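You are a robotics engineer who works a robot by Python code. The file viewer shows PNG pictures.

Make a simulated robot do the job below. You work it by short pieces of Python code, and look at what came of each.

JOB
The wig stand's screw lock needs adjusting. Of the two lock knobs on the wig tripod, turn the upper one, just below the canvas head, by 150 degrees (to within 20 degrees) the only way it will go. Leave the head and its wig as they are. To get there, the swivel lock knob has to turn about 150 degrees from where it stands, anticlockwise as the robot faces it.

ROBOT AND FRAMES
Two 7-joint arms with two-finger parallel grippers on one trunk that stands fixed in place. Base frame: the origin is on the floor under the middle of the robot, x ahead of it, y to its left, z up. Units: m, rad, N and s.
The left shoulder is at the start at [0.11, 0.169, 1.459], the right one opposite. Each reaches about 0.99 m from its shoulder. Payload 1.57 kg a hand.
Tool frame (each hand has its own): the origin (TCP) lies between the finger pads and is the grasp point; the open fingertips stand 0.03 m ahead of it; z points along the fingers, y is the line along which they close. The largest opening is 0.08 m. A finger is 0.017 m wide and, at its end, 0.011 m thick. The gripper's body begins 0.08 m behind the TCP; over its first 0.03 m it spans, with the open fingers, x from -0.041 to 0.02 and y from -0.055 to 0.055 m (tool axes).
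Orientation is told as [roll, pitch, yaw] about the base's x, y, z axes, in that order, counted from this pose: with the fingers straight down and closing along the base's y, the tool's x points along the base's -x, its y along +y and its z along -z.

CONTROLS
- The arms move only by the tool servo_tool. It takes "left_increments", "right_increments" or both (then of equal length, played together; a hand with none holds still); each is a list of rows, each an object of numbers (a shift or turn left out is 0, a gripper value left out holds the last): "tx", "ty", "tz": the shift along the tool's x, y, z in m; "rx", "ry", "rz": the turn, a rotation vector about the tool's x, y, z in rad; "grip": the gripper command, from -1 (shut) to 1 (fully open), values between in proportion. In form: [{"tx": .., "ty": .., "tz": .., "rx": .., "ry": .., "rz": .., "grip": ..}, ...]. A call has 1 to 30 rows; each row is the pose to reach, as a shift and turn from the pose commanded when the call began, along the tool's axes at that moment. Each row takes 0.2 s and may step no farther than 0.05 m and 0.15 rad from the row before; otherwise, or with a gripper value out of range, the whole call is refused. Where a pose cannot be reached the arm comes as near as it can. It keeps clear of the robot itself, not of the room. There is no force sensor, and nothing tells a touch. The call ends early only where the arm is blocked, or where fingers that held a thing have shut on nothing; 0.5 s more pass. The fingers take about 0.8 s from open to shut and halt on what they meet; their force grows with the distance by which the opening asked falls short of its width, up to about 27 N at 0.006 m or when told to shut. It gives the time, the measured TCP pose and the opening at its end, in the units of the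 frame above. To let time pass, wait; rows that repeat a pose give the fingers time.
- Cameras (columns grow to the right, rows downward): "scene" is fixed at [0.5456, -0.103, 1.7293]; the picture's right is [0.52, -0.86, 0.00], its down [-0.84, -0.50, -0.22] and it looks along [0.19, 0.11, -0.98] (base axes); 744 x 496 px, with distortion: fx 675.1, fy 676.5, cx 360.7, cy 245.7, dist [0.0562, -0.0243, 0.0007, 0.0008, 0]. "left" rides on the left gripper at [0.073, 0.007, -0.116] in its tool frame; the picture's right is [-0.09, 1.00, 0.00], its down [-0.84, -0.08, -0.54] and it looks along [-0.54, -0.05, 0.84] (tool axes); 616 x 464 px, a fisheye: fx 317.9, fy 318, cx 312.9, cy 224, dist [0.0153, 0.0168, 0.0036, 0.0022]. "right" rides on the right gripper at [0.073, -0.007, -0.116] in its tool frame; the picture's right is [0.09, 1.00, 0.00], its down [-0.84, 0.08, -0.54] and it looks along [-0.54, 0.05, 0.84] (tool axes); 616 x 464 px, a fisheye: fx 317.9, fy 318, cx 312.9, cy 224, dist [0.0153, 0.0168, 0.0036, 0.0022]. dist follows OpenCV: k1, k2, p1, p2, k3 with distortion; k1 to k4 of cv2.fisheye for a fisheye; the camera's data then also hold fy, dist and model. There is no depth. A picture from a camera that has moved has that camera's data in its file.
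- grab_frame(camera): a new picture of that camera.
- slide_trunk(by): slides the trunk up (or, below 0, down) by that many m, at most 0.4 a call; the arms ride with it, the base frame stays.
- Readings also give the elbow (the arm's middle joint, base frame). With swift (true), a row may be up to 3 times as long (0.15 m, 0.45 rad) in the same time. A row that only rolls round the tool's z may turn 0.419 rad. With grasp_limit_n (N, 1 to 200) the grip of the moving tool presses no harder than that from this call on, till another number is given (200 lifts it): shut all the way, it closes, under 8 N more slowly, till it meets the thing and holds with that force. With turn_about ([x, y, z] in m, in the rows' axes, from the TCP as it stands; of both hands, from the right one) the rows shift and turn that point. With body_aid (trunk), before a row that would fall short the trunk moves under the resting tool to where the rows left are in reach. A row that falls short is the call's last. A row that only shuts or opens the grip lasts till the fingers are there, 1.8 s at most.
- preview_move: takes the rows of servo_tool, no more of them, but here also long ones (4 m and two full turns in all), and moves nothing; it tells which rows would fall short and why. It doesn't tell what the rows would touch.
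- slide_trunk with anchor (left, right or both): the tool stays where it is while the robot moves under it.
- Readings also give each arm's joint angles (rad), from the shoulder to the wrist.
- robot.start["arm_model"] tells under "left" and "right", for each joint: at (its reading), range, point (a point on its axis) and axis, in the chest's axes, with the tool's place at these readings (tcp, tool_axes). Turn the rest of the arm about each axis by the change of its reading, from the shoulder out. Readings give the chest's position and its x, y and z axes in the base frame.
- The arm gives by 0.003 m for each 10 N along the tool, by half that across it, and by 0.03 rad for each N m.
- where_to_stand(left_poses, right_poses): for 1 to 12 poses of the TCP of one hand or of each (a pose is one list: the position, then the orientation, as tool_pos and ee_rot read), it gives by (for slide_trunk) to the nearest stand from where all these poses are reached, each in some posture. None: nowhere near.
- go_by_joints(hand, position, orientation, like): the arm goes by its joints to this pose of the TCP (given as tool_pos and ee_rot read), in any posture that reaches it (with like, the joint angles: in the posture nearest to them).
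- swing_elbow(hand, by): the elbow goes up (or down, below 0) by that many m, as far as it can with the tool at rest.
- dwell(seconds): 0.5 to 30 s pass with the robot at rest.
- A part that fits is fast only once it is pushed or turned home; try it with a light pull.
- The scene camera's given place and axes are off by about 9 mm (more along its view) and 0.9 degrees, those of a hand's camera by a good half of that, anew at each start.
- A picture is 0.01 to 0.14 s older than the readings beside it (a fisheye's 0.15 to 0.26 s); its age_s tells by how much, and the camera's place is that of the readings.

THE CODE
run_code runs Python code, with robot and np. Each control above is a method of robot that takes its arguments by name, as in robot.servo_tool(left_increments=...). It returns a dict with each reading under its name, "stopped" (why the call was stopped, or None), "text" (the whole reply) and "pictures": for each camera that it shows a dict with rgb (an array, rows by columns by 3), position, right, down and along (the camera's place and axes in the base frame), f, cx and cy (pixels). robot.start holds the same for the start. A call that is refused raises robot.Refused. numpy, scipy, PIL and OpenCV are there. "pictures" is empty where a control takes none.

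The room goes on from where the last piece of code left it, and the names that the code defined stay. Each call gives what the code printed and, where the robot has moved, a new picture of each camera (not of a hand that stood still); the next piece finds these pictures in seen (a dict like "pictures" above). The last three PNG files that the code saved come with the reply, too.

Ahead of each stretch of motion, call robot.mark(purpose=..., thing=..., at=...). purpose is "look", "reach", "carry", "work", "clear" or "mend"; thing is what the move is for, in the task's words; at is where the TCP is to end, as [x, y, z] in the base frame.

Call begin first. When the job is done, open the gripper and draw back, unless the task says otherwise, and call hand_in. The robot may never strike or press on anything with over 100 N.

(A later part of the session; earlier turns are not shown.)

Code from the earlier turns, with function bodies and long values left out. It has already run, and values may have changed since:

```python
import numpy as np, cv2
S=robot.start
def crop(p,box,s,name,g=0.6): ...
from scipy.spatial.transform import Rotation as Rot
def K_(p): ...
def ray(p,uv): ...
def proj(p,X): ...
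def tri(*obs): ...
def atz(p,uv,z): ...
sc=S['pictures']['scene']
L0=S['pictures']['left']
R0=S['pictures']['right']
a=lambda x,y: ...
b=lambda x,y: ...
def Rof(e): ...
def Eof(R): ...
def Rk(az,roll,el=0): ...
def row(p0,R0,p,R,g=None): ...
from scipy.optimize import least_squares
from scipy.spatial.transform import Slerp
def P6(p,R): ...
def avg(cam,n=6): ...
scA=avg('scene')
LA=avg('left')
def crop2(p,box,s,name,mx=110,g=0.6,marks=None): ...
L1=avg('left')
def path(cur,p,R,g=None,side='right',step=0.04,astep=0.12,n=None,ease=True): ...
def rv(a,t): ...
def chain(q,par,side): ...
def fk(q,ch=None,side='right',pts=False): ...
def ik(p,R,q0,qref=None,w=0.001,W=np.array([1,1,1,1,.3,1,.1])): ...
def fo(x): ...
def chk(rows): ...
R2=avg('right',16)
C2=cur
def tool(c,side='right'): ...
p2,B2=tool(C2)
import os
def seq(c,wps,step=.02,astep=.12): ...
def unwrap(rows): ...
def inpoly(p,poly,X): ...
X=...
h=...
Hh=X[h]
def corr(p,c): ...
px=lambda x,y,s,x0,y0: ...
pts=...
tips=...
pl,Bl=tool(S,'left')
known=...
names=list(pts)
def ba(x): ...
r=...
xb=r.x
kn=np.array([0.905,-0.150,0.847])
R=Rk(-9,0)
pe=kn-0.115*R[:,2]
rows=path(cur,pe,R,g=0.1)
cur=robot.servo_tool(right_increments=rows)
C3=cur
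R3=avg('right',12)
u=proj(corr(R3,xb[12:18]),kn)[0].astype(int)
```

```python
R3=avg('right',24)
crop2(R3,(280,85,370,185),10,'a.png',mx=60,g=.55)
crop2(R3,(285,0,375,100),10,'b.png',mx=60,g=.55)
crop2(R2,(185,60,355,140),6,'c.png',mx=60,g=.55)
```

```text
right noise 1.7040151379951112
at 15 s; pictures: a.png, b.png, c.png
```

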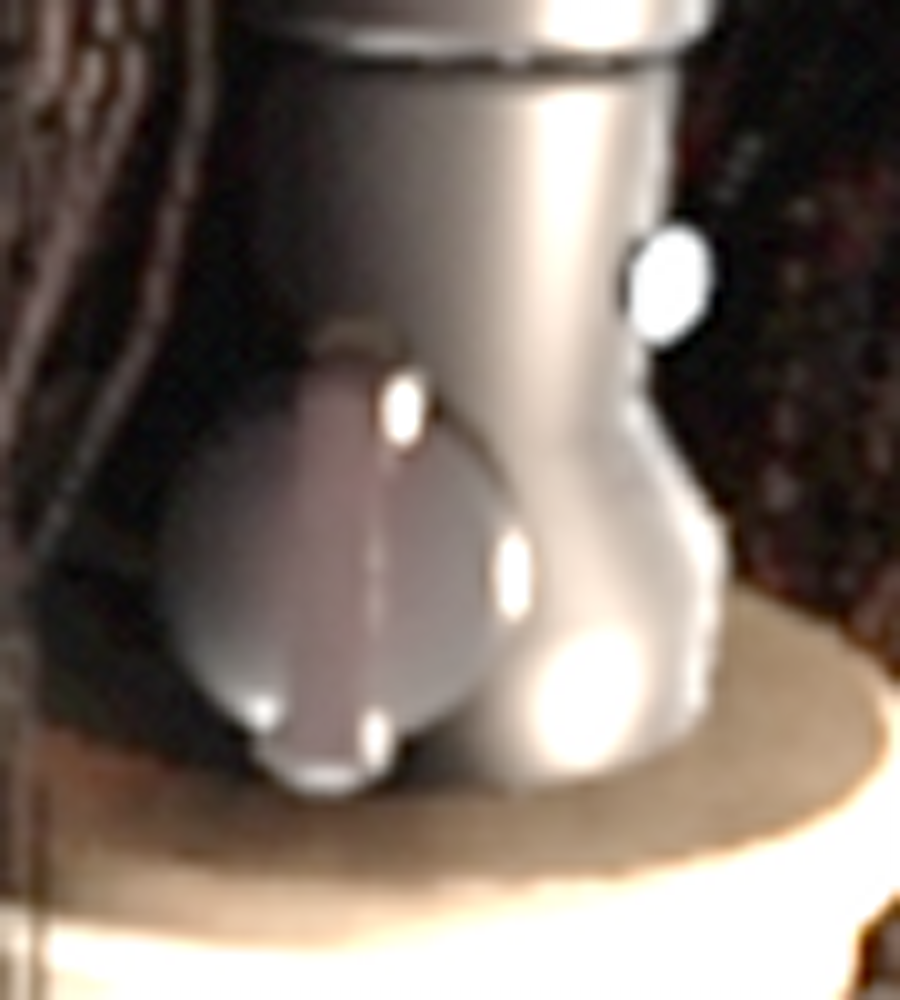

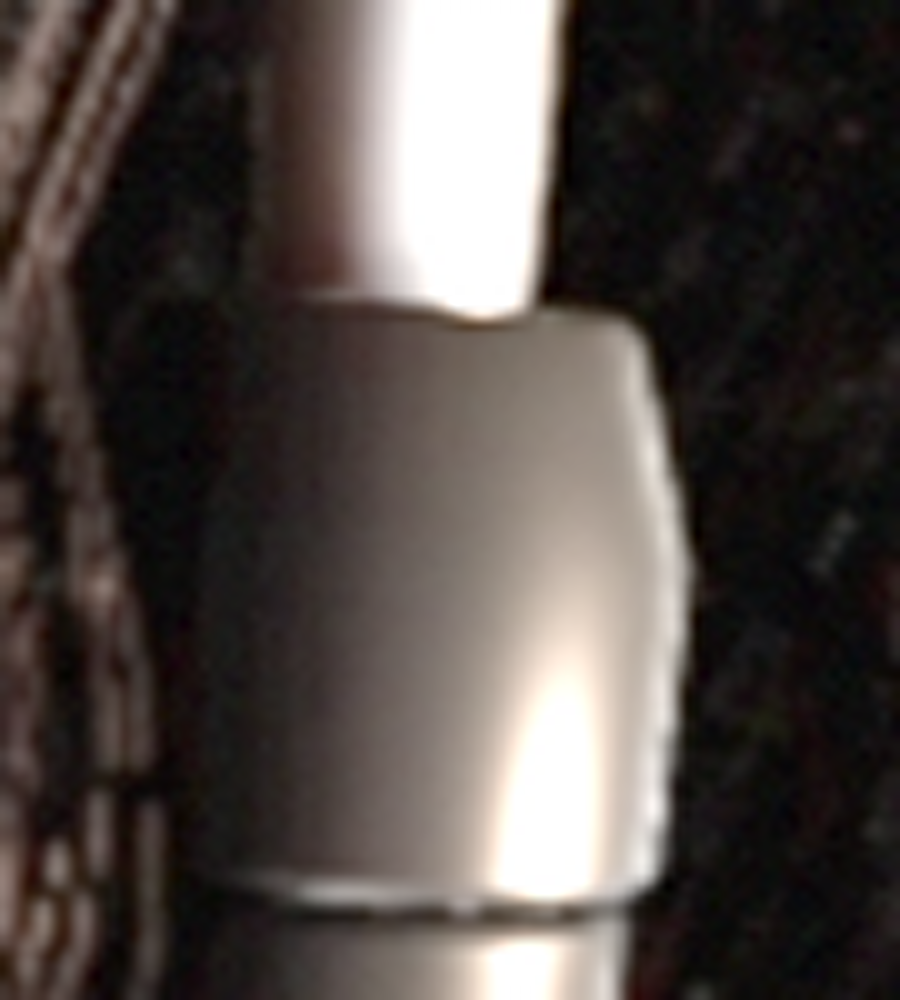

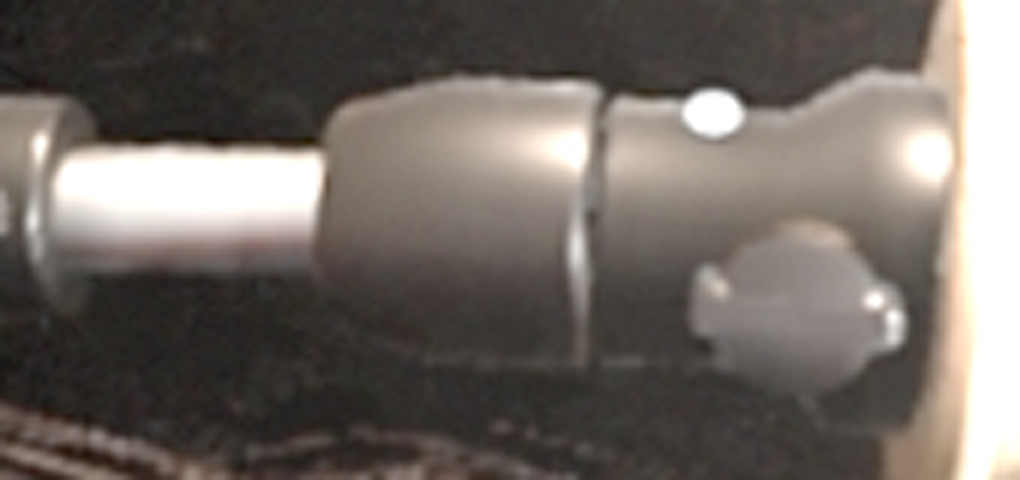

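```python
p3,B3=tool(C3)
A3=lambda x,y:px(x,y,10,280,85)
Bb3=lambda x,y:px(x,y,10,285,0)
c2=lambda x,y:px(x,y,6,185,60)
A2=lambda x,y:px(x,y,12,280,65)
pts['bolt'].append(('r',R3,A3(671,286)))
pts['a'].append(('r',R3,px(643,838,6,236,58)))
pts['uk']=[('r',R2,A2(455,560)),('l',L0,px(205,725,11,110,190)),('r',R3,A3(345,563))]
r=least_squares(ba,xb,loss='soft_l1');xb=r.x
print(r.x[:18].reshape(3,6).round(4),np.abs(r.fun).max(),r.fun.std())
for i,nm in enumerate(names):print(nm,r.x[18+3*i:21+3*i].round(4))
cR2,cR3,cL0,cL1,csc=corr(R2,xb[12:18]),corr(R3,xb[12:18]),corr(L0,xb[6:12]),corr(L1,xb[6:12]),corr(sc,xb[:6])
def vline(obs):
    A=[];bb=[]
    for p,u in obs:
        o,d=ray(p,u);n=np.array([-d[1],d[0]]);n/=np.linalg.norm(n);A.append(n);bb.append(n@o[:2])
    x=np.linalg.lstsq(np.array(A),np.array(bb),rcond=None)[0];return x.round(4),(np.array(A)@x-bb).round(4)
print('column',vline([(cR2,c2(300,210)),(cR2,c2(150,208)),(cR2,c2(520,222)),(cR3,Bb3(393,250)),(cR3,Bb3(410,50)),(cL1,px(345,745,5,0,260)),(cL0,px(562,510,11,110,190))]))
print('wing low',tri((cR2,A2(242,545)),(cR3,A3(345,358))),'wing top',tri((cR2,A2(668,580)),(cR3,A3(318,792))))
print('rib mid',tri((cR2,A2(455,570)),(cR3,A3(333,575))))
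fp=[p3+B3@np.array([x,y,.03]) for x in(-.0085,.0085) for y in(-.022,.022)]
crop2(cR3,(230,165,310,235),11,'a.png',mx=130,g=.6,marks=fp)
crop2(cR3,(330,170,410,240),11,'b.png',mx=200,g=.6,marks=fp)
crop2(cR3,(230,0,400,200),5,'c.png',mx=30,g=.6)
```

```text
[[-0.0024 -0.0002  0.0062  0.0078  0.0031 -0.0027]
 [ 0.0006 -0.0033  0.0051 -0.0034  0.0064 -0.0006]
 [-0.0015 -0.0027  0.0038 -0.0035  0.0017 -0.0022]] 1.9400740735401314 0.6231719699397801
f1 [0.903  0.1832 0.0054]
f2 [ 0.6759 -0.3717  0.0144]
bolt [ 0.9413 -0.1311  0.8321]
a [ 0.912  -0.124   0.8953]
lk [ 0.9137 -0.1446  0.6949]
uk [ 0.9052 -0.1508  0.8485]
leg1 [ 0.9439 -0.1223  0.5878]
leg2 [ 0.9246 -0.1816  0.5819]
lc [ 0.9519 -0.1589  0.2776]
column (array([ 0.9544, -0.1588]), array([-0.0012, -0.0008, -0.0011,  0.0009,  0.0013, -0.0005,  0.0015]))
wing low (array([ 0.9046, -0.1516,  0.8321]), [0.0015, 0.0015]) wing top (array([ 0.9026, -0.1502,  0.8654]), [0.0014, 0.0014])
rib mid (array([ 0.903 , -0.151 ,  0.8486]), [0.001, 0.001])
at 15 s; pictures: a.png, b.png, c.png
```

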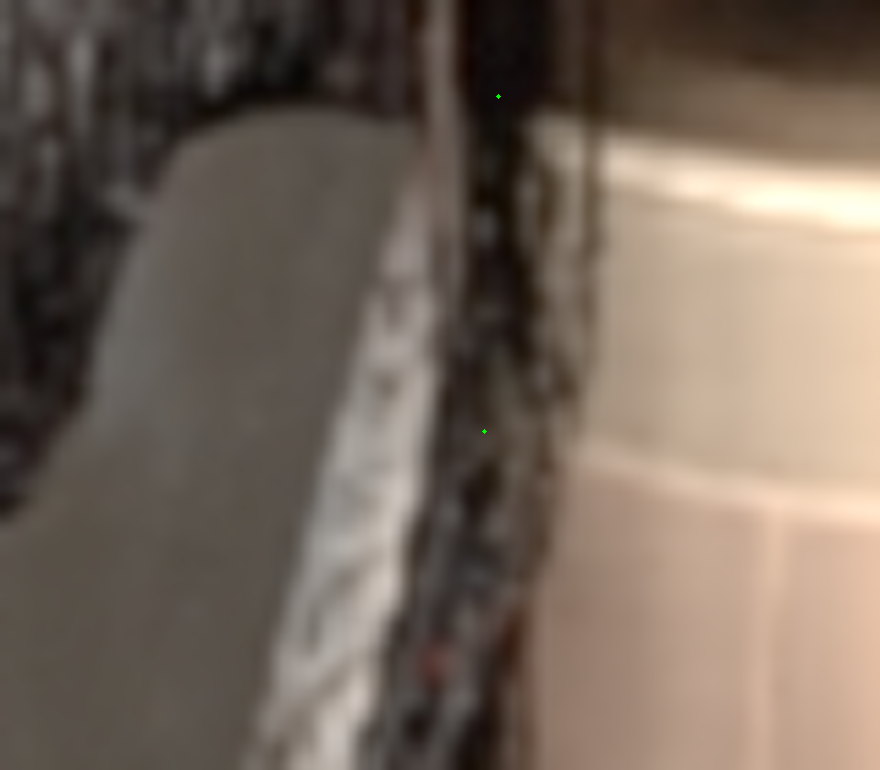

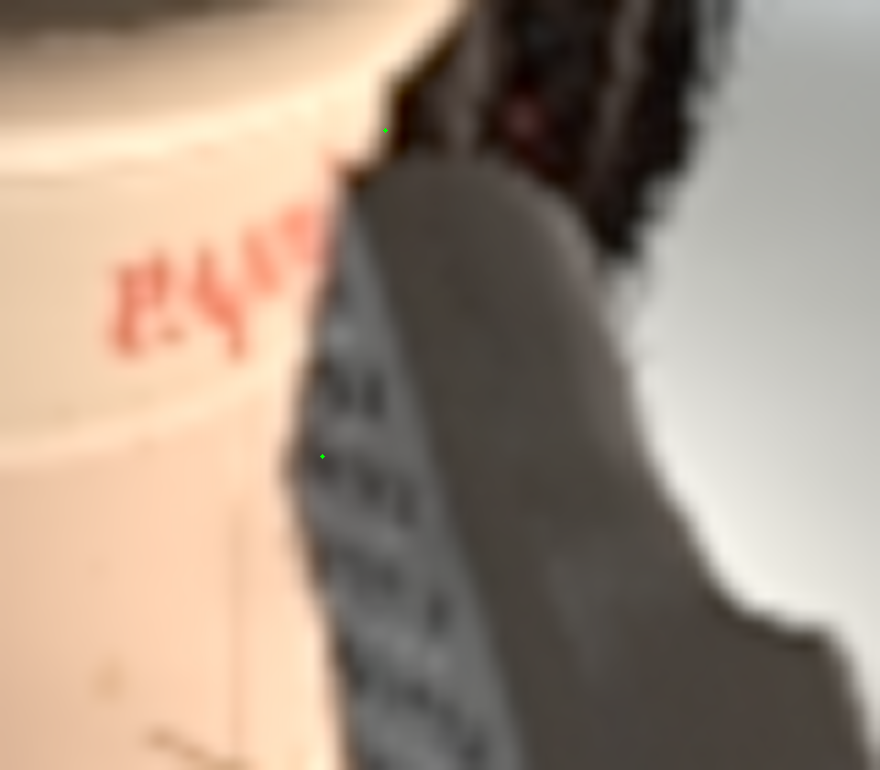

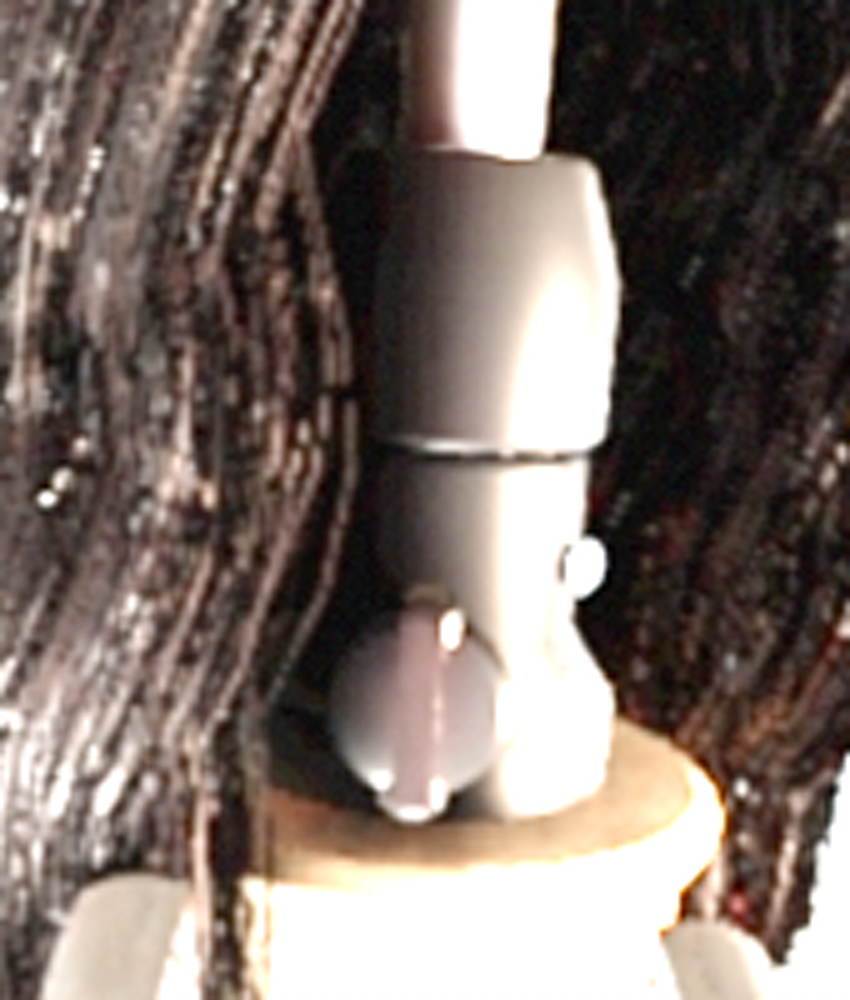

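```python
for c,p in((S,R0),(C2,R2),(C3,R3),(C3,C3['pictures'].get('right',R3))):
    pp,BB=tool(c);print(pp,c['right_ee_rot'],p['position'],(BB.T@(p['position']-pp)).round(4),[(BB.T@p[k]).round(4) for k in('right','down','along')])
g=robot.grab_frame(camera='right');print(g['text'],g.keys())
sc3=avg('scene');crop2(corr(sc3,xb[:6]),(385,210,525,350),7,'c.png',mx=200,g=.7,marks=[p3+B3@np.array([-.0085,y,z]) for z in(.03,0,-.08) for y in(-.022,0,.022)])
```

```text
[ 0.5615 -0.4412  0.9882] [0.002, 0.003, -0.002] [ 0.4896 -0.4492  1.1046] [ 0.0722 -0.0079 -0.1162] [array([9.160e-02, 9.957e-01, 3.000e-04]), array([-0.8369,  0.0771, -0.5418]), array([-0.5395,  0.0495,  0.8405])]
[ 0.7176 -0.1242  0.8446] [1.568, -0.002, -1.741] [ 0.6167 -0.0325  0.839 ] [ 0.0733 -0.0058 -0.115 ] [array([ 9.410e-02,  9.955e-01, -6.000e-04]), array([-0.836 ,  0.0786, -0.5431]), array([-0.5406,  0.0517,  0.8398])]
[ 0.7914 -0.1307  0.8477] [2.406, -1.568, -2.571] [ 0.6765 -0.12    0.7757] [ 0.0717 -0.0085 -0.1152] [array([ 0.0948,  0.9956, -0.0014]), array([-0.8373,  0.0789, -0.541 ]), array([-0.5385,  0.0525,  0.8411])]
[ 0.7914 -0.1307  0.8477] [2.406, -1.568, -2.571] [ 0.6765 -0.12    0.7757] [ 0.0717 -0.0085 -0.1152] [array([ 0.0948,  0.9956, -0.0014]), array([-0.8373,  0.0789, -0.541 ]), array([-0.5385,  0.0525,  0.8411])]
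taken dict_keys(['stopped', 'text', 'taken', 'pictures'])
scene noise 1.081645603849044
at 15 s; pictures: c.png
```

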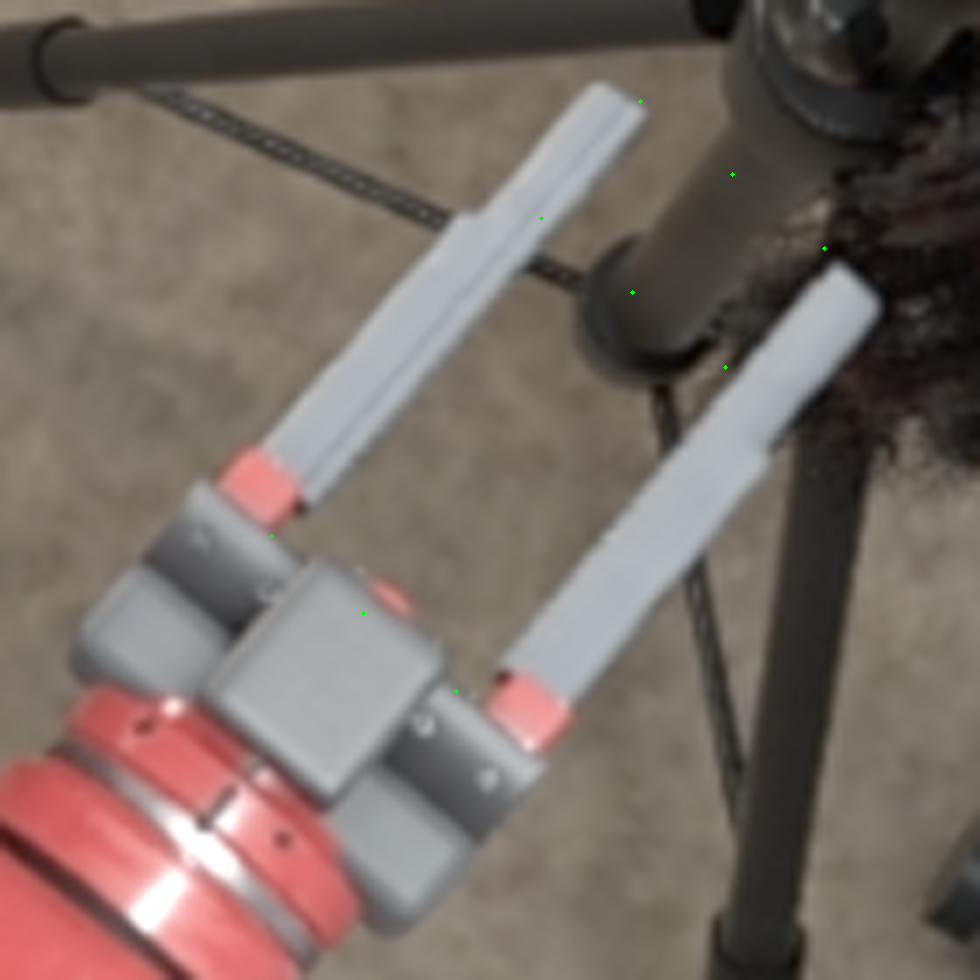

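```python
def camM(p):
    M=np.stack([p['right'],p['down'],p['along']],1);U,_,V=np.linalg.svd(M);return U@V
Mt=Rot.from_matrix([tool(c)[1].T@camM(p) for c,p in((S,R0),(C2,R2),(C3,R3))]).mean().as_matrix();mt=np.array([.0728,-.0071,-.1158])
def ctool(p):
    B=camM(p)@Mt.T;return np.array(p['position'])-B@mt,B
for p in(R0,R2,R3):print(ctool(p)[0].round(4),ctool(p)[1][:,2].round(4))
crop2(R3,(270,140,385,200),9,'a.png',mx=255,g=.55)
crop2(R2,(320,45,370,155),9,'b.png',mx=255,g=.55)
crop2(LA,(95,245,160,295),14,'c.png',mx=255,g=.55)
```

```text
[ 0.5621 -0.4422  0.9886] [-0.0031  0.0012 -1.    ]
[ 0.7184 -0.124   0.846 ] [ 0.9853 -0.1707 -0.0026]
[ 0.7918 -0.132   0.8486] [ 9.865e-01 -1.636e-01  9.000e-04]
at 15 s; pictures: a.png, b.png, c.png
```

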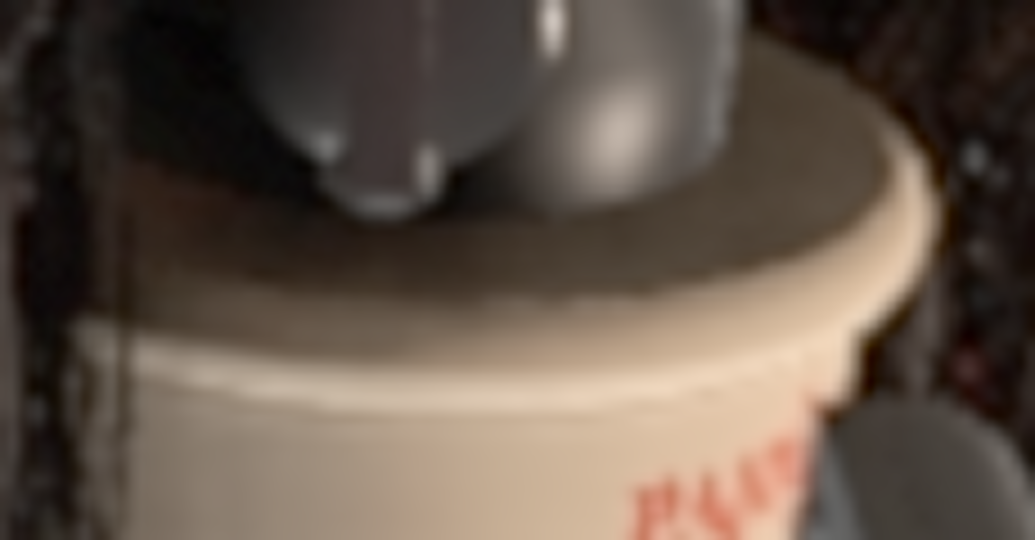

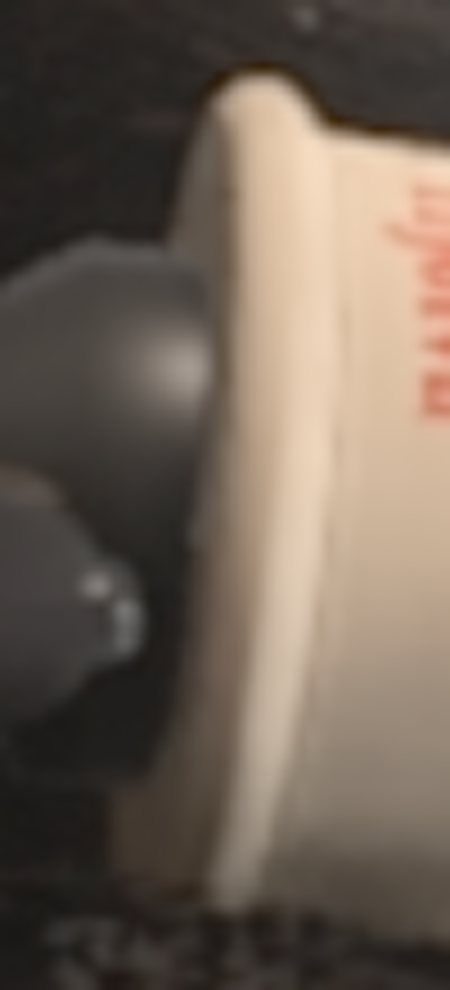

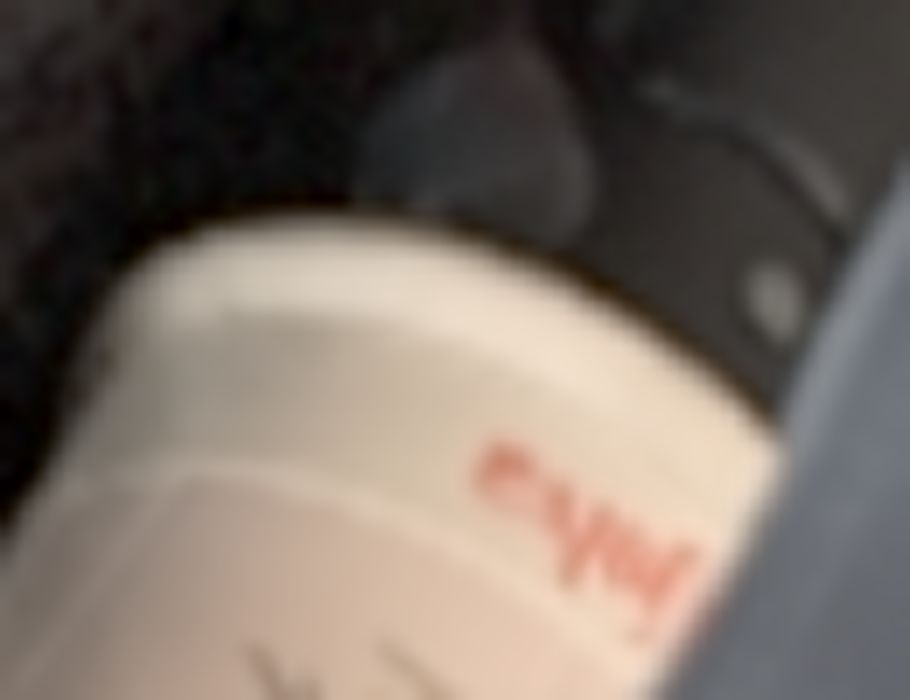

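```python
p2c,B2c=ctool(R2);p3c,B3c=ctool(R3)
tips3=[((.0085,-.022,.03),px(428,125,11,230,165)),((.0085,.022,.03),px(340,172,11,330,170)),((-.0085,.022,.03),px(287,480,11,330,170))]
known=[('r',R2,p2c+B2c@np.array(x),u) for x,u in tips]+[('r',R3,p3c+B3c@np.array(x),u) for x,u in tips3]
known+=[('s',sc,p2c+B2c@np.array(x),u) for x,u in [((.0085,.046,.03),px(605,105,7,370,255)),((-.0085,.046,.03),px(682,168,7,370,255))]]
known+=[('s',sc,p3c+B3c@np.array(x),u) for x,u in [((-.0085,.022,.03),px(648,110,7,385,210)),((-.0085,-.022,.03),px(836,260,7,385,210))]]
known+=[('l',L0,pl+Bl@np.array(x),u) for x,u in [((.0085,-.04,.03),px(818,342,6,90,130)),((.0085,.04,.03),(388,172))]]
pts['wl']=[('r',R2,A2(242,545)),('r',R3,A3(345,358))];pts['wt']=[('r',R2,A2(668,580)),('r',R3,A3(318,792))]
names=list(pts)
r=least_squares(ba,np.r_[xb[:18],np.concatenate([tri(*[(p,u) for c,p,u in pts[nm]])[0] for nm in names])],loss='soft_l1');xb=r.x
print(r.x[:18].reshape(3,6).round(4),np.abs(r.fun).max(),r.fun.std());print(r.fun[-26:].round(1))
for i,nm in enumerate(names):print(nm,r.x[18+3*i:21+3*i].round(4))
cR2,cR3,cL0,cL1,csc=corr(R2,xb[12:18]),corr(R3,xb[12:18]),corr(LA,xb[6:12]),corr(L1,xb[6:12]),corr(scA,xb[:6])
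print('column',vline([(cR2,c2(300,210)),(cR2,c2(150,208)),(cR2,c2(520,222)),(cR3,Bb3(393,250)),(cR3,Bb3(410,50)),(cL1,px(345,745,5,0,260)),(cL0,px(562,510,11,110,190))]))
print('housing',vline([(cR2,c2(520,222)),(cR3,Bb3(443,560)),(cL0,px(450,640,11,110,190))]))
# edge of the flat underside
e3=[px(x,y,9,270,140) for x,y in[(300,285),(450,299),(600,300),(720,282),(820,243),(875,200),(893,160),(875,115)]]
e2=[px(x,y,9,320,45) for x,y in[(222,122),(233,170),(236,250),(233,350),(228,450)]]
sil=[(cR3,px(x,y,9,270,140)) for x,y in[(800,52),(900,125),(936,205),(920,275),(885,315)]]+[(cR2,px(x,y,9,320,45)) for x,y in[(178,220),(205,120),(225,85),(262,73),(300,92),(110,830)]]+[(cL0,px(x,y,14,95,245)) for x,y in[(110,305),(180,245),(320,218),(480,248),(620,315),(750,415)]]+[(csc,px(x,y,6,440,130)) for x,y in[(424,150),(440,240),(490,325),(570,385),(660,408)]]
th=np.linspace(0,2*np.pi,1440)
def circ(c,n,rad):
    u=np.cross(n,[0,1,0]);u/=np.linalg.norm(u);v=np.cross(n,u);return c+rad*(np.outer(np.cos(th),u)+np.outer(np.sin(th),v))
def dray(P,p,u):
    o,d=ray(p,u);return np.linalg.norm(np.cross(P-o,d),axis=1).min()
def ft(x):
    n=np.array([x[3],x[4],1]);n/=np.linalg.norm(n);P=circ(x[:3],n,x[5]);P2=circ(x[:3]-n*x[6],n,x[7])
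    return np.array([dray(P,p,u)-x[6] for p,u in sil]+[dray(P2,cR3,u) for u in e3]+[dray(P2,cR2,u) for u in e2])*1000
r=least_squares(ft,[.954,-.155,.88,0,0,.047,.005,.045],x_scale=[.001]*3+[.02]*2+[.001]*3);print(r.x.round(4),r.fun.round(1));xt=r.x
```

```text
[[-0.0028 -0.0017  0.0066  0.0074  0.0037 -0.0038]
 [ 0.0007 -0.0039  0.0036 -0.0048  0.008  -0.0028]
 [ 0.0002 -0.0037  0.0051 -0.0045 -0.001  -0.0026]] 2.2951829637949572 0.6460662144331986
[ 0.3 -0.1 -0.2 -0.3  0.8  0.7 -0.9  1.   1.1 -0.3 -0.7 -1.7 -1.4 -0.1
  0.3  0.4 -0.1  0.2 -0.1 -0.3 -0.7 -0.6  0.9 -1.2 -2.3  0.2]
f1 [ 0.9055  0.1843 -0.0018]
f2 [ 0.6774 -0.3725  0.0132]
bolt [ 0.9423 -0.1307  0.8323]
a [ 0.913  -0.1236  0.8955]
lk [ 0.9144 -0.1444  0.6961]
uk [ 0.9062 -0.1504  0.8487]
leg1 [ 0.9448 -0.122   0.5887]
leg2 [ 0.9254 -0.1815  0.5826]
lc [ 0.9533 -0.1588  0.2773]
wl [ 0.9055 -0.1515  0.8326]
wt [ 0.9037 -0.15    0.8659]
column (array([ 0.9548, -0.1583]), array([-0.0008, -0.0004, -0.0007,  0.0005,  0.0009, -0.0005,  0.0011]))
housing (array([ 0.9397, -0.1509]), array([ 0.0009, -0.0006, -0.0003]))
[ 9.496e-01 -1.557e-01  8.760e-01  9.700e-03 -8.000e-04  5.010e-02
  4.700e-03  4.910e-02] [-0.5 -0.1 -0.2 -0.2 -0.3 -0.2 -0.   0.3  0.2  0.3  0.3 -0.1  0.4  0.3
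  0.3  0.1 -0.2  0.6 -0.2  0.   0.  -0.8  0.2  0.1  0.2  0.   0.6  0.5
  0.4  0.5  0.1  0.   0.1  0.2  0.4]
at 15 s; pictures: none, as the robot has not moved
```

```python
print('bulge',tri((cR2,(252,133)),(cR3,(301,82))),'at rim',tri((cR2,(346,146)),(cR3,(279,176))))
crop2(cR2,(170,90,380,215),5,'a.png',mx=35,g=.6)
o,d=ray(cR3,A3(160,563));o,d2=ray(cR3,A3(530,575));print('disc',np.linalg.norm(d-d2)*np.linalg.norm(o-[.908,-.151,.849]))
def onplane(p,u,c,n):
    o,d=ray(p,u);return o+d*((c-o)@n)/(d@n)
kf=np.array([.904,-.1505,.849]);ax=Rk(-8.5,0)[:,2]
def wing(p,u1,u2):
    v=onplane(p,u2,kf,ax)-onplane(p,u1,kf,ax);return np.degrees(np.arctan2(v[2],-v@Rk(-8.5,0)[:,1]))%180,np.linalg.norm(v)
print(wing(cR3,A3(348,358),A3(320,785)),wing(cR2,A2(242,542),A2(668,578)))
```

```text
bulge (array([ 0.8509, -0.1521,  0.7977]), [0.0015, 0.0015]) at rim (array([ 0.8912, -0.1741,  0.877 ]), [0.003, 0.003])
disc 0.027459554852120514
(np.float64(91.8896951588329), np.float64(0.03324256331594423)) (np.float64(90.82080152818347), np.float64(0.03337505539405734))
at 15 s; pictures: a.png
```

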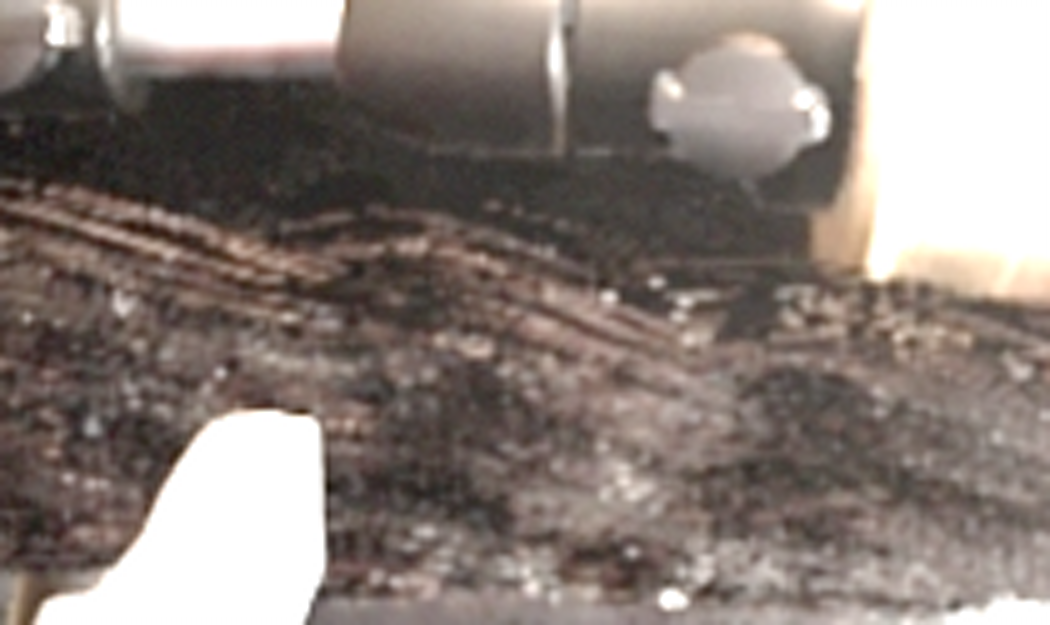

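```python
pc,Rc=ctool(R3)   # tracked commanded pose
AZ=-8.5
def pose(phi,depth,off=0.003):
    R=Rk(AZ,-phi);return kf+R@np.array([off,0,depth-0.03]),R
def G(w): return 2*w/0.08-1
def go(poses,g=None,**kw):
    global pc,Rc,cur
    gs=g if isinstance(g,list) else [g]*len(poses)
    rows=[row(pc,Rc,p,R,gg) for (p,R),gg in zip(poses,gs)]
    cur=robot.servo_tool(right_increments=rows,**kw);pc,Rc=poses[-1]
    print('stopped',cur['stopped'],'pos',cur['right_tool_pos'],'aim',pc.round(4),'w',cur['right_gripper_width'],'rot err',Rot.from_matrix(Rc.T@tool(cur)[1]).as_rotvec().round(3),cur['right_joint angles'])
def line(p,R,n):
    v=np.ones(n)
    if n>=5:v[0]=v[-1]=.5
    sl=Slerp([0,1],Rot.from_matrix([Rc,R]));return [(pc+(p-pc)*s,sl(min(s,1)).as_matrix()) for s in np.cumsum(v)/v.sum()]
def headshift():
    s=avg('scene',3);o=[]
    for x0,y0,x1,y1 in[(520,20,600,110),(600,10,700,100),(535,130,600,185)]:
        A=scA['rgb'][y0:y1,x0:x1].mean(2).astype(np.float32);B=s['rgb'][y0:y1,x0:x1].mean(2).astype(np.float32)
        o.append(cv2.findTransformECC(A,B,np.eye(2,3,dtype=np.float32),cv2.MOTION_TRANSLATION)[1][:,2].round(2))
    print('head shift px',o);return s
p,R=pose(-30,-0.035)
robot.mark(purpose='reach',thing='upper lock knob (swivel lock knob) of the wig tripod',at=[float(x) for x in pose(-30,0.011)[0]])
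go(line(p,R,8),G(0.038));s4=headshift()
R4=avg('right',16);cR4=corr(R4,xb[12:18]);print(ctool(R4)[0])
Rz=Rk(AZ,0)
def ring(d=0.002,r=.0137): return [kf+Rz@np.array([r*np.cos(t),r*np.sin(t),d]) for t in np.linspace(0,2*np.pi,17)[:-1]]+[kf]
u=proj(cR4,kf)[0].astype(int);print(u)
crop2(cR4,(245,110,385,240),7,'a.png',mx=90,g=.55,marks=ring())
```

```text
stopped None pos [0.8399, -0.1388, 0.8463] aim [ 0.8399 -0.1394  0.8464] w 0.0381 rot err [ 0.002 -0.001 -0.002] [-0.042, 0.232, -0.11, 0.354, -0.623, -0.194, 0.887]
scene noise 1.081899165678529
head shift px [array([0.  , 0.01], dtype=float32), array([-0.01,  0.01], dtype=float32), array([0.03, 0.09], dtype=float32)]
right noise 2.9783964951466175
[ 0.83938495 -0.13870795  0.84576911]
[312 172]
at 18 s; pictures: scene, right, a.png
```

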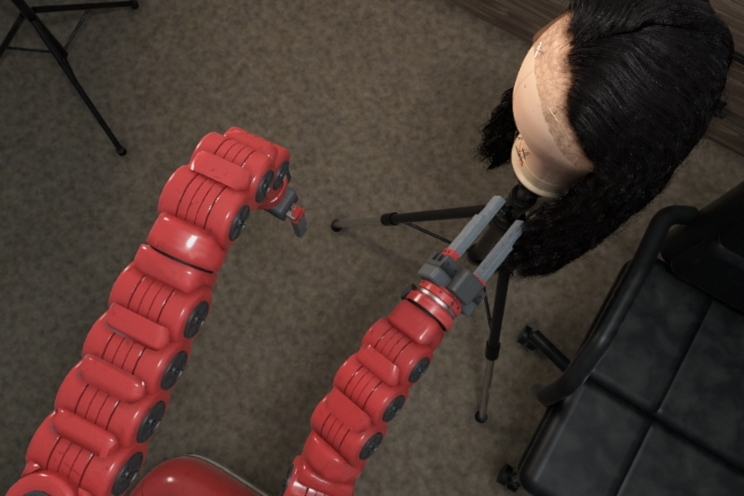

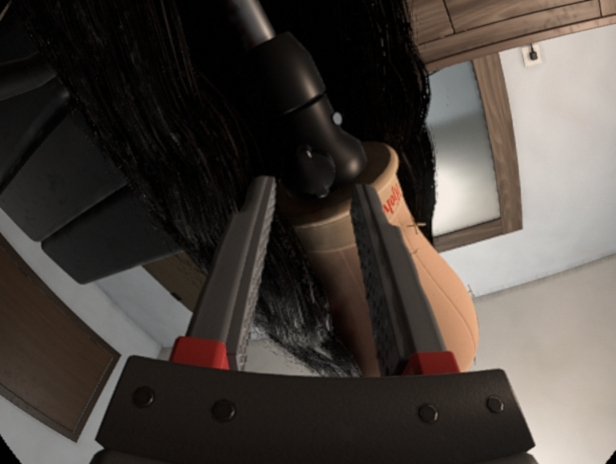

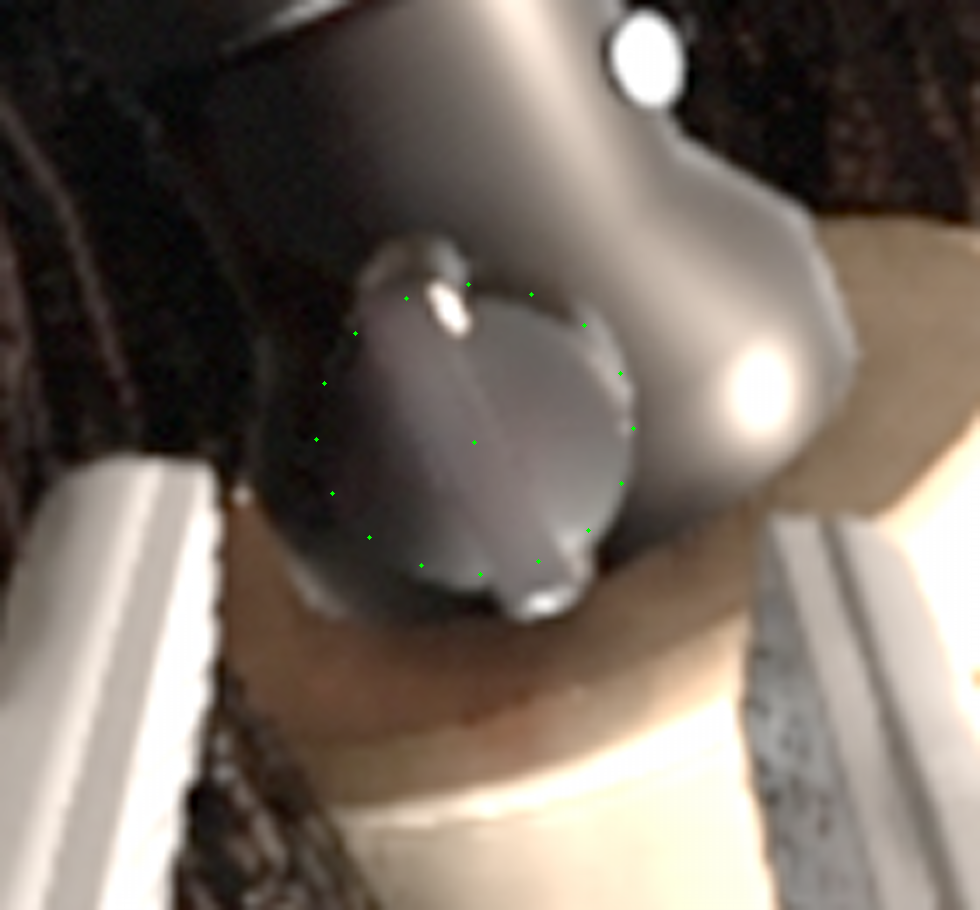

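```python
A4=lambda x,y:px(x,y,7,245,110)
p4c,B4c=ctool(R4)
known+=[('r',R4,p4c+B4c@np.array(x),u) for x,u in [((.0085,-.019,.03),A4(213,463)),((.0085,.019,.03),A4(768,514))]]
pts['bolt'].append(('r',R4,A4(648,58)));pts['uk'].append(('r',R4,A4(470,438)))
pts['wl'].append(('r',R4,A4(398,283)));pts['wt'].append(('r',R4,A4(547,614)))
r=least_squares(ba,xb,loss='soft_l1');xb=r.x
print(r.x[:18].reshape(3,6).round(4),np.abs(r.fun).max(),r.fun.std());print(r.fun[-4:].round(1))
PP={nm:r.x[18+3*i:21+3*i] for i,nm in enumerate(names)}
for nm in('uk','wl','wt','bolt','lc'):print(nm,PP[nm].round(4))
cR2,cR3,cR4=[corr(p,xb[12:18]) for p in(R2,R3,R4)]
print((PP['wl']+PP['wt'])/2, wing(cR4,A4(398,283),A4(547,614)))
crop2(cR4,(200,0,410,210),5,'a.png',mx=50,g=.5)
```

```text
[[-0.0031 -0.0018  0.0077  0.0072  0.0043 -0.0034]
 [ 0.0007 -0.004   0.0039 -0.0051  0.0071 -0.002 ]
 [ 0.0003 -0.0039  0.0055 -0.0055 -0.0016 -0.003 ]] 1.9502420440935566 0.6607152681450869
[ 0.7  0.3 -0.3 -0.1]
uk [ 0.9052 -0.1507  0.8488]
wl [ 0.9041 -0.1506  0.8329]
wt [ 0.9007 -0.1501  0.8652]
bolt [ 0.9415 -0.1306  0.8326]
lc [ 0.9532 -0.1592  0.2772]
[ 0.90240925 -0.15035513  0.84902789] (np.float64(87.60000992897365), np.float64(0.03369866584864055))
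at 18 s; pictures: a.png
```

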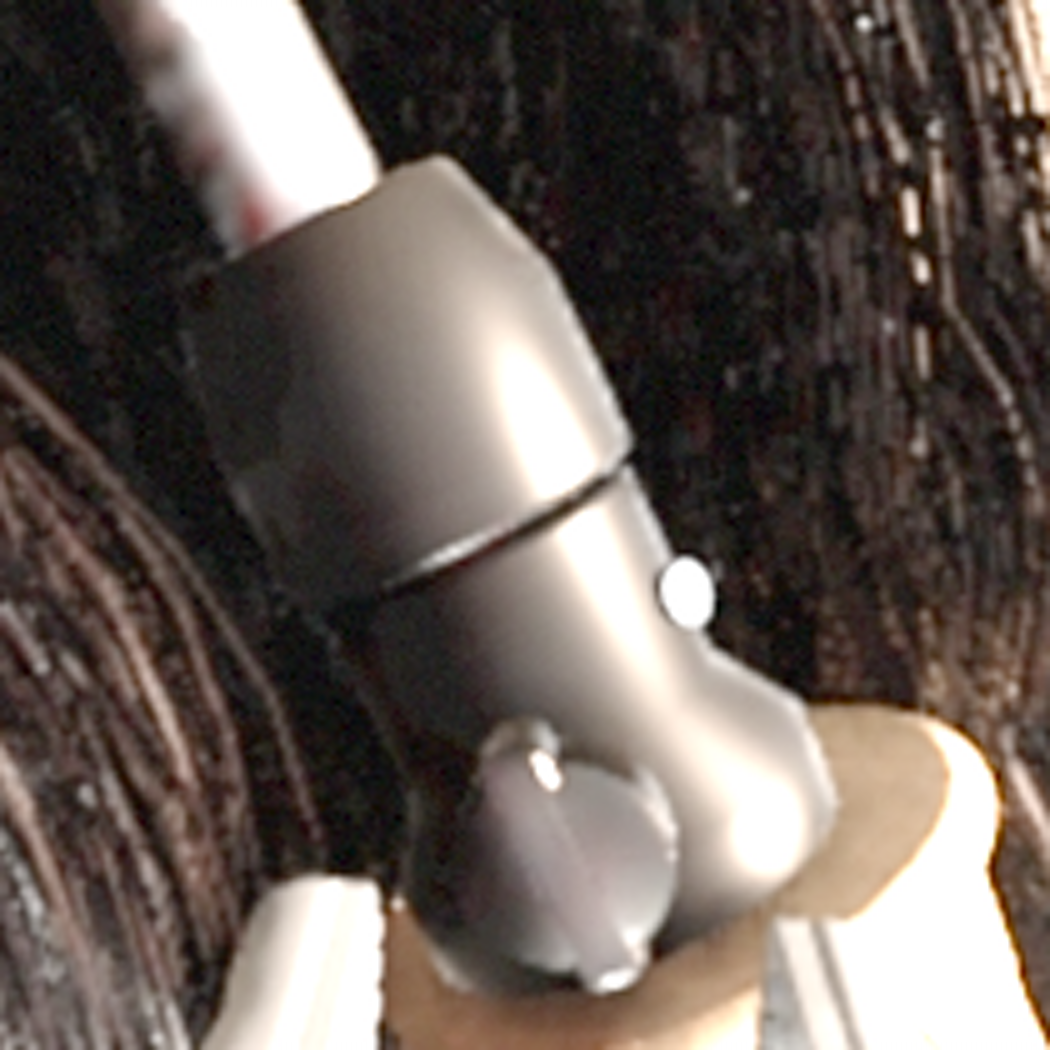

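```python
kf=np.array([.9025,-.1503,.849]);DEP=0.013
p,R=pose(-30,DEP)
robot.mark(purpose='reach',thing='upper lock knob (swivel lock knob) of the wig tripod',at=[float(x) for x in p])
go(line(p,R,7));s5=headshift()
def look(name='a.png',mx=70):
    P=corr(avg('right',14),xb[12:18]);crop2(P,(255,140,375,250),8,name,mx=mx,g=.55,marks=ring());return P
cR5=look()
```

```text
stopped None pos [0.8839, -0.1465, 0.847] aim [ 0.8859 -0.1463  0.8464] w 0.0381 rot err [-0.    -0.003 -0.003] [-0.031, 0.29, -0.079, 0.272, -0.726, -0.154, 1.087]
scene noise 1.6162628209165169
head shift px [array([0.01, 0.01], dtype=float32), array([-0.01,  0.02], dtype=float32), array([ 0.21, -0.16], dtype=float32)]
right noise 2.2237841212167955
at 20 s; pictures: scene, right, a.png
```

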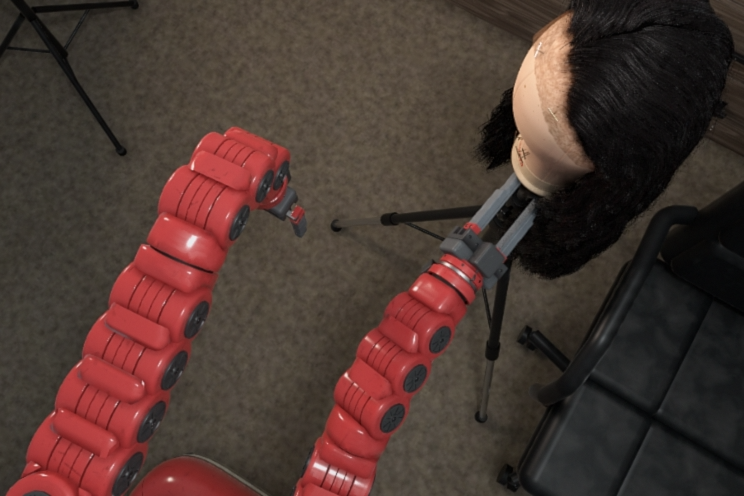

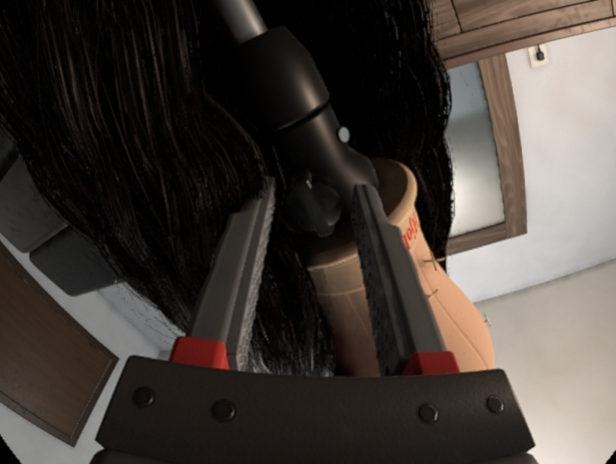

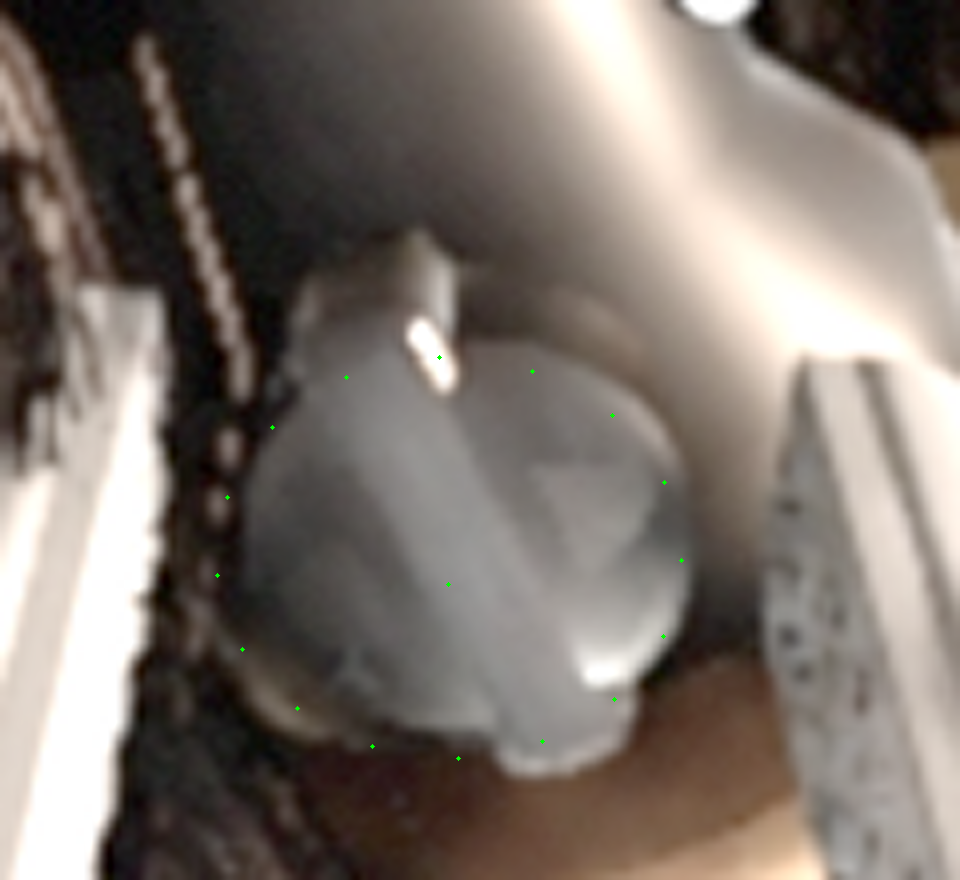

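```python
R5=avg('right',14);p5c,B5c=ctool(R5);print(p5c.round(4),pc.round(4))
A5=lambda x,y:px(x,y,8,255,140)
def TC(P): # picture in the tool frame
    o=dict(P);o['position']=mt;o['right'],o['down'],o['along']=Mt.T;return corr(o,xb[12:18])
T5=TC(R5)
print('tips',proj(T5,[[.0085,-.019,.03],[.0085,.019,.03],[-.0085,.019,.03]]).round(1),A5(162,290),A5(806,358),A5(765,600))
for zf in(.015,.017,.019,.021,.023):
    f=lambda u,dz=0:onplane(T5,u,np.array([0,0,zf+dz]),np.array([0,0,1.]))
    w1,w2=f(A5(362,322)),f(A5(575,765));d1,d2=f(A5(243,520),.003),f(A5(692,545),.003)
    print(zf,'centre',((w1+w2)/2).round(4),'span',np.linalg.norm(w1-w2).round(4),'disc',((d1+d2)/2).round(4),np.linalg.norm(d1-d2).round(4),'world',(pc+Rc@((w1+w2)/2)).round(4),np.degrees(np.arctan2((w2-w1)[1],-(w2-w1)[0])).round(1))
print(tri((cR2,(303.3,78.3)),(cR3,A3(671,286)),(cR4,A4(648,58)),(cR5,(344,134))),proj(cR5,PP['bolt']))
im=np.hstack([scA['rgb'][130:300,470:660],s5['rgb'][130:300,470:660]]);crop2({'rgb':im},(0,0,380,170),3,'b.png',mx=120)
```

```text
right noise 1.4760526709123074
[ 0.8854 -0.1454  0.8469] [ 0.8859 -0.1463  0.8464]
tips [[275.6 175.9]
 [353.9 182.8]
 [348.6 212.6]] (274.75, 175.75) (355.25, 184.25) (350.125, 214.5)
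0.015 centre [0.0007 0.0002 0.015 ] span 0.0314 disc [ 0.0004 -0.0002  0.018 ] 0.026 world [ 0.9008 -0.148   0.8459] 28.1
0.017 centre [-0.0004  0.0003  0.017 ] span 0.0319 disc [-0.0007 -0.0001  0.02  ] 0.0264 world [ 0.9027 -0.1488  0.8469] 28.1
0.019 centre [-0.0016  0.0004  0.019 ] span 0.0324 disc [-0.0019  0.0001  0.022 ] 0.0268 world [ 0.9046 -0.1496  0.848 ] 28.1
0.021 centre [-0.0028  0.0005  0.021 ] span 0.0329 disc [-0.003   0.0002  0.024 ] 0.0272 world [ 0.9065 -0.1504  0.8491] 28.1
0.023 centre [-0.0039  0.0006  0.023 ] span 0.0335 disc [-0.0041  0.0003  0.026 ] 0.0276 world [ 0.9084 -0.1511  0.8501] 28.1
(array([ 0.942 , -0.1302,  0.8324]), [0.0005, 0.0009, 0.0007, 0.0014]) [[341.40788359 136.72710702]]
at 20 s; pictures: b.png
```

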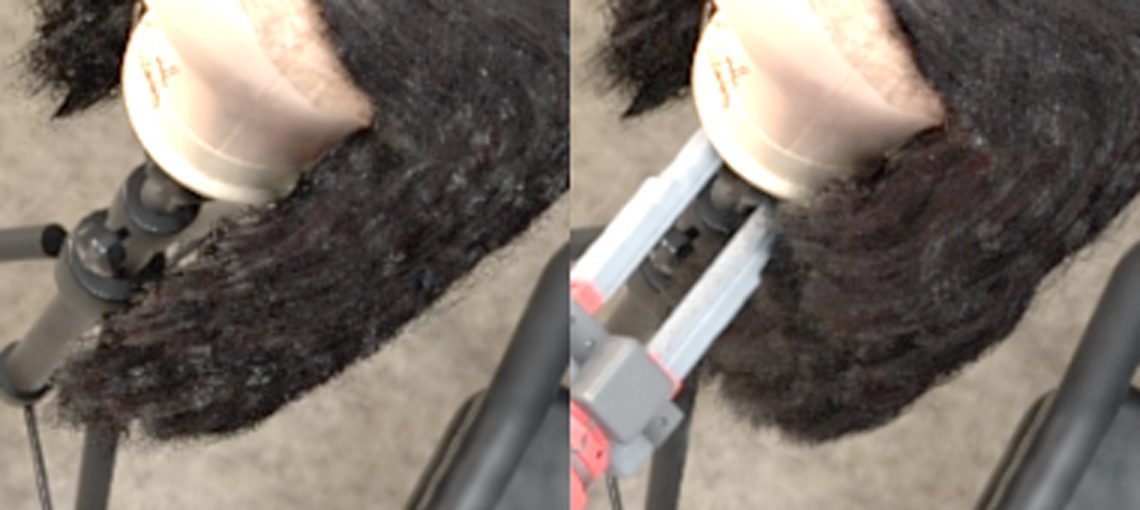

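```python
OFF=0.002;DEP=0.0105
kf=pc+Rc@np.array([-OFF,0,0.03-DEP]);print(kf)
robot.mark(purpose='work',thing='upper lock knob (swivel lock knob): grip and turn anticlockwise',at=[float(x) for x in pose(30,DEP,OFF)[0]])
go([(pc,Rc)],-1,grasp_limit_n=25);s6=headshift();cR6=look()
```

```text
[ 0.90504644 -0.15017502  0.84813397]
stopped None pos [0.8842, -0.1465, 0.8471] aim [ 0.8859 -0.1463  0.8464] w 0.0266 rot err [-0.001 -0.001 -0.002] [-0.028, 0.29, -0.08, 0.271, -0.723, -0.152, 1.082]
scene noise 1.7208431400927353
head shift px [array([ 0.12, -0.07], dtype=float32), array([0.04, 0.04], dtype=float32), array([0.1 , 0.07], dtype=float32)]
right noise 5.697025610903438
at 23 s; pictures: scene, right, a.png
```

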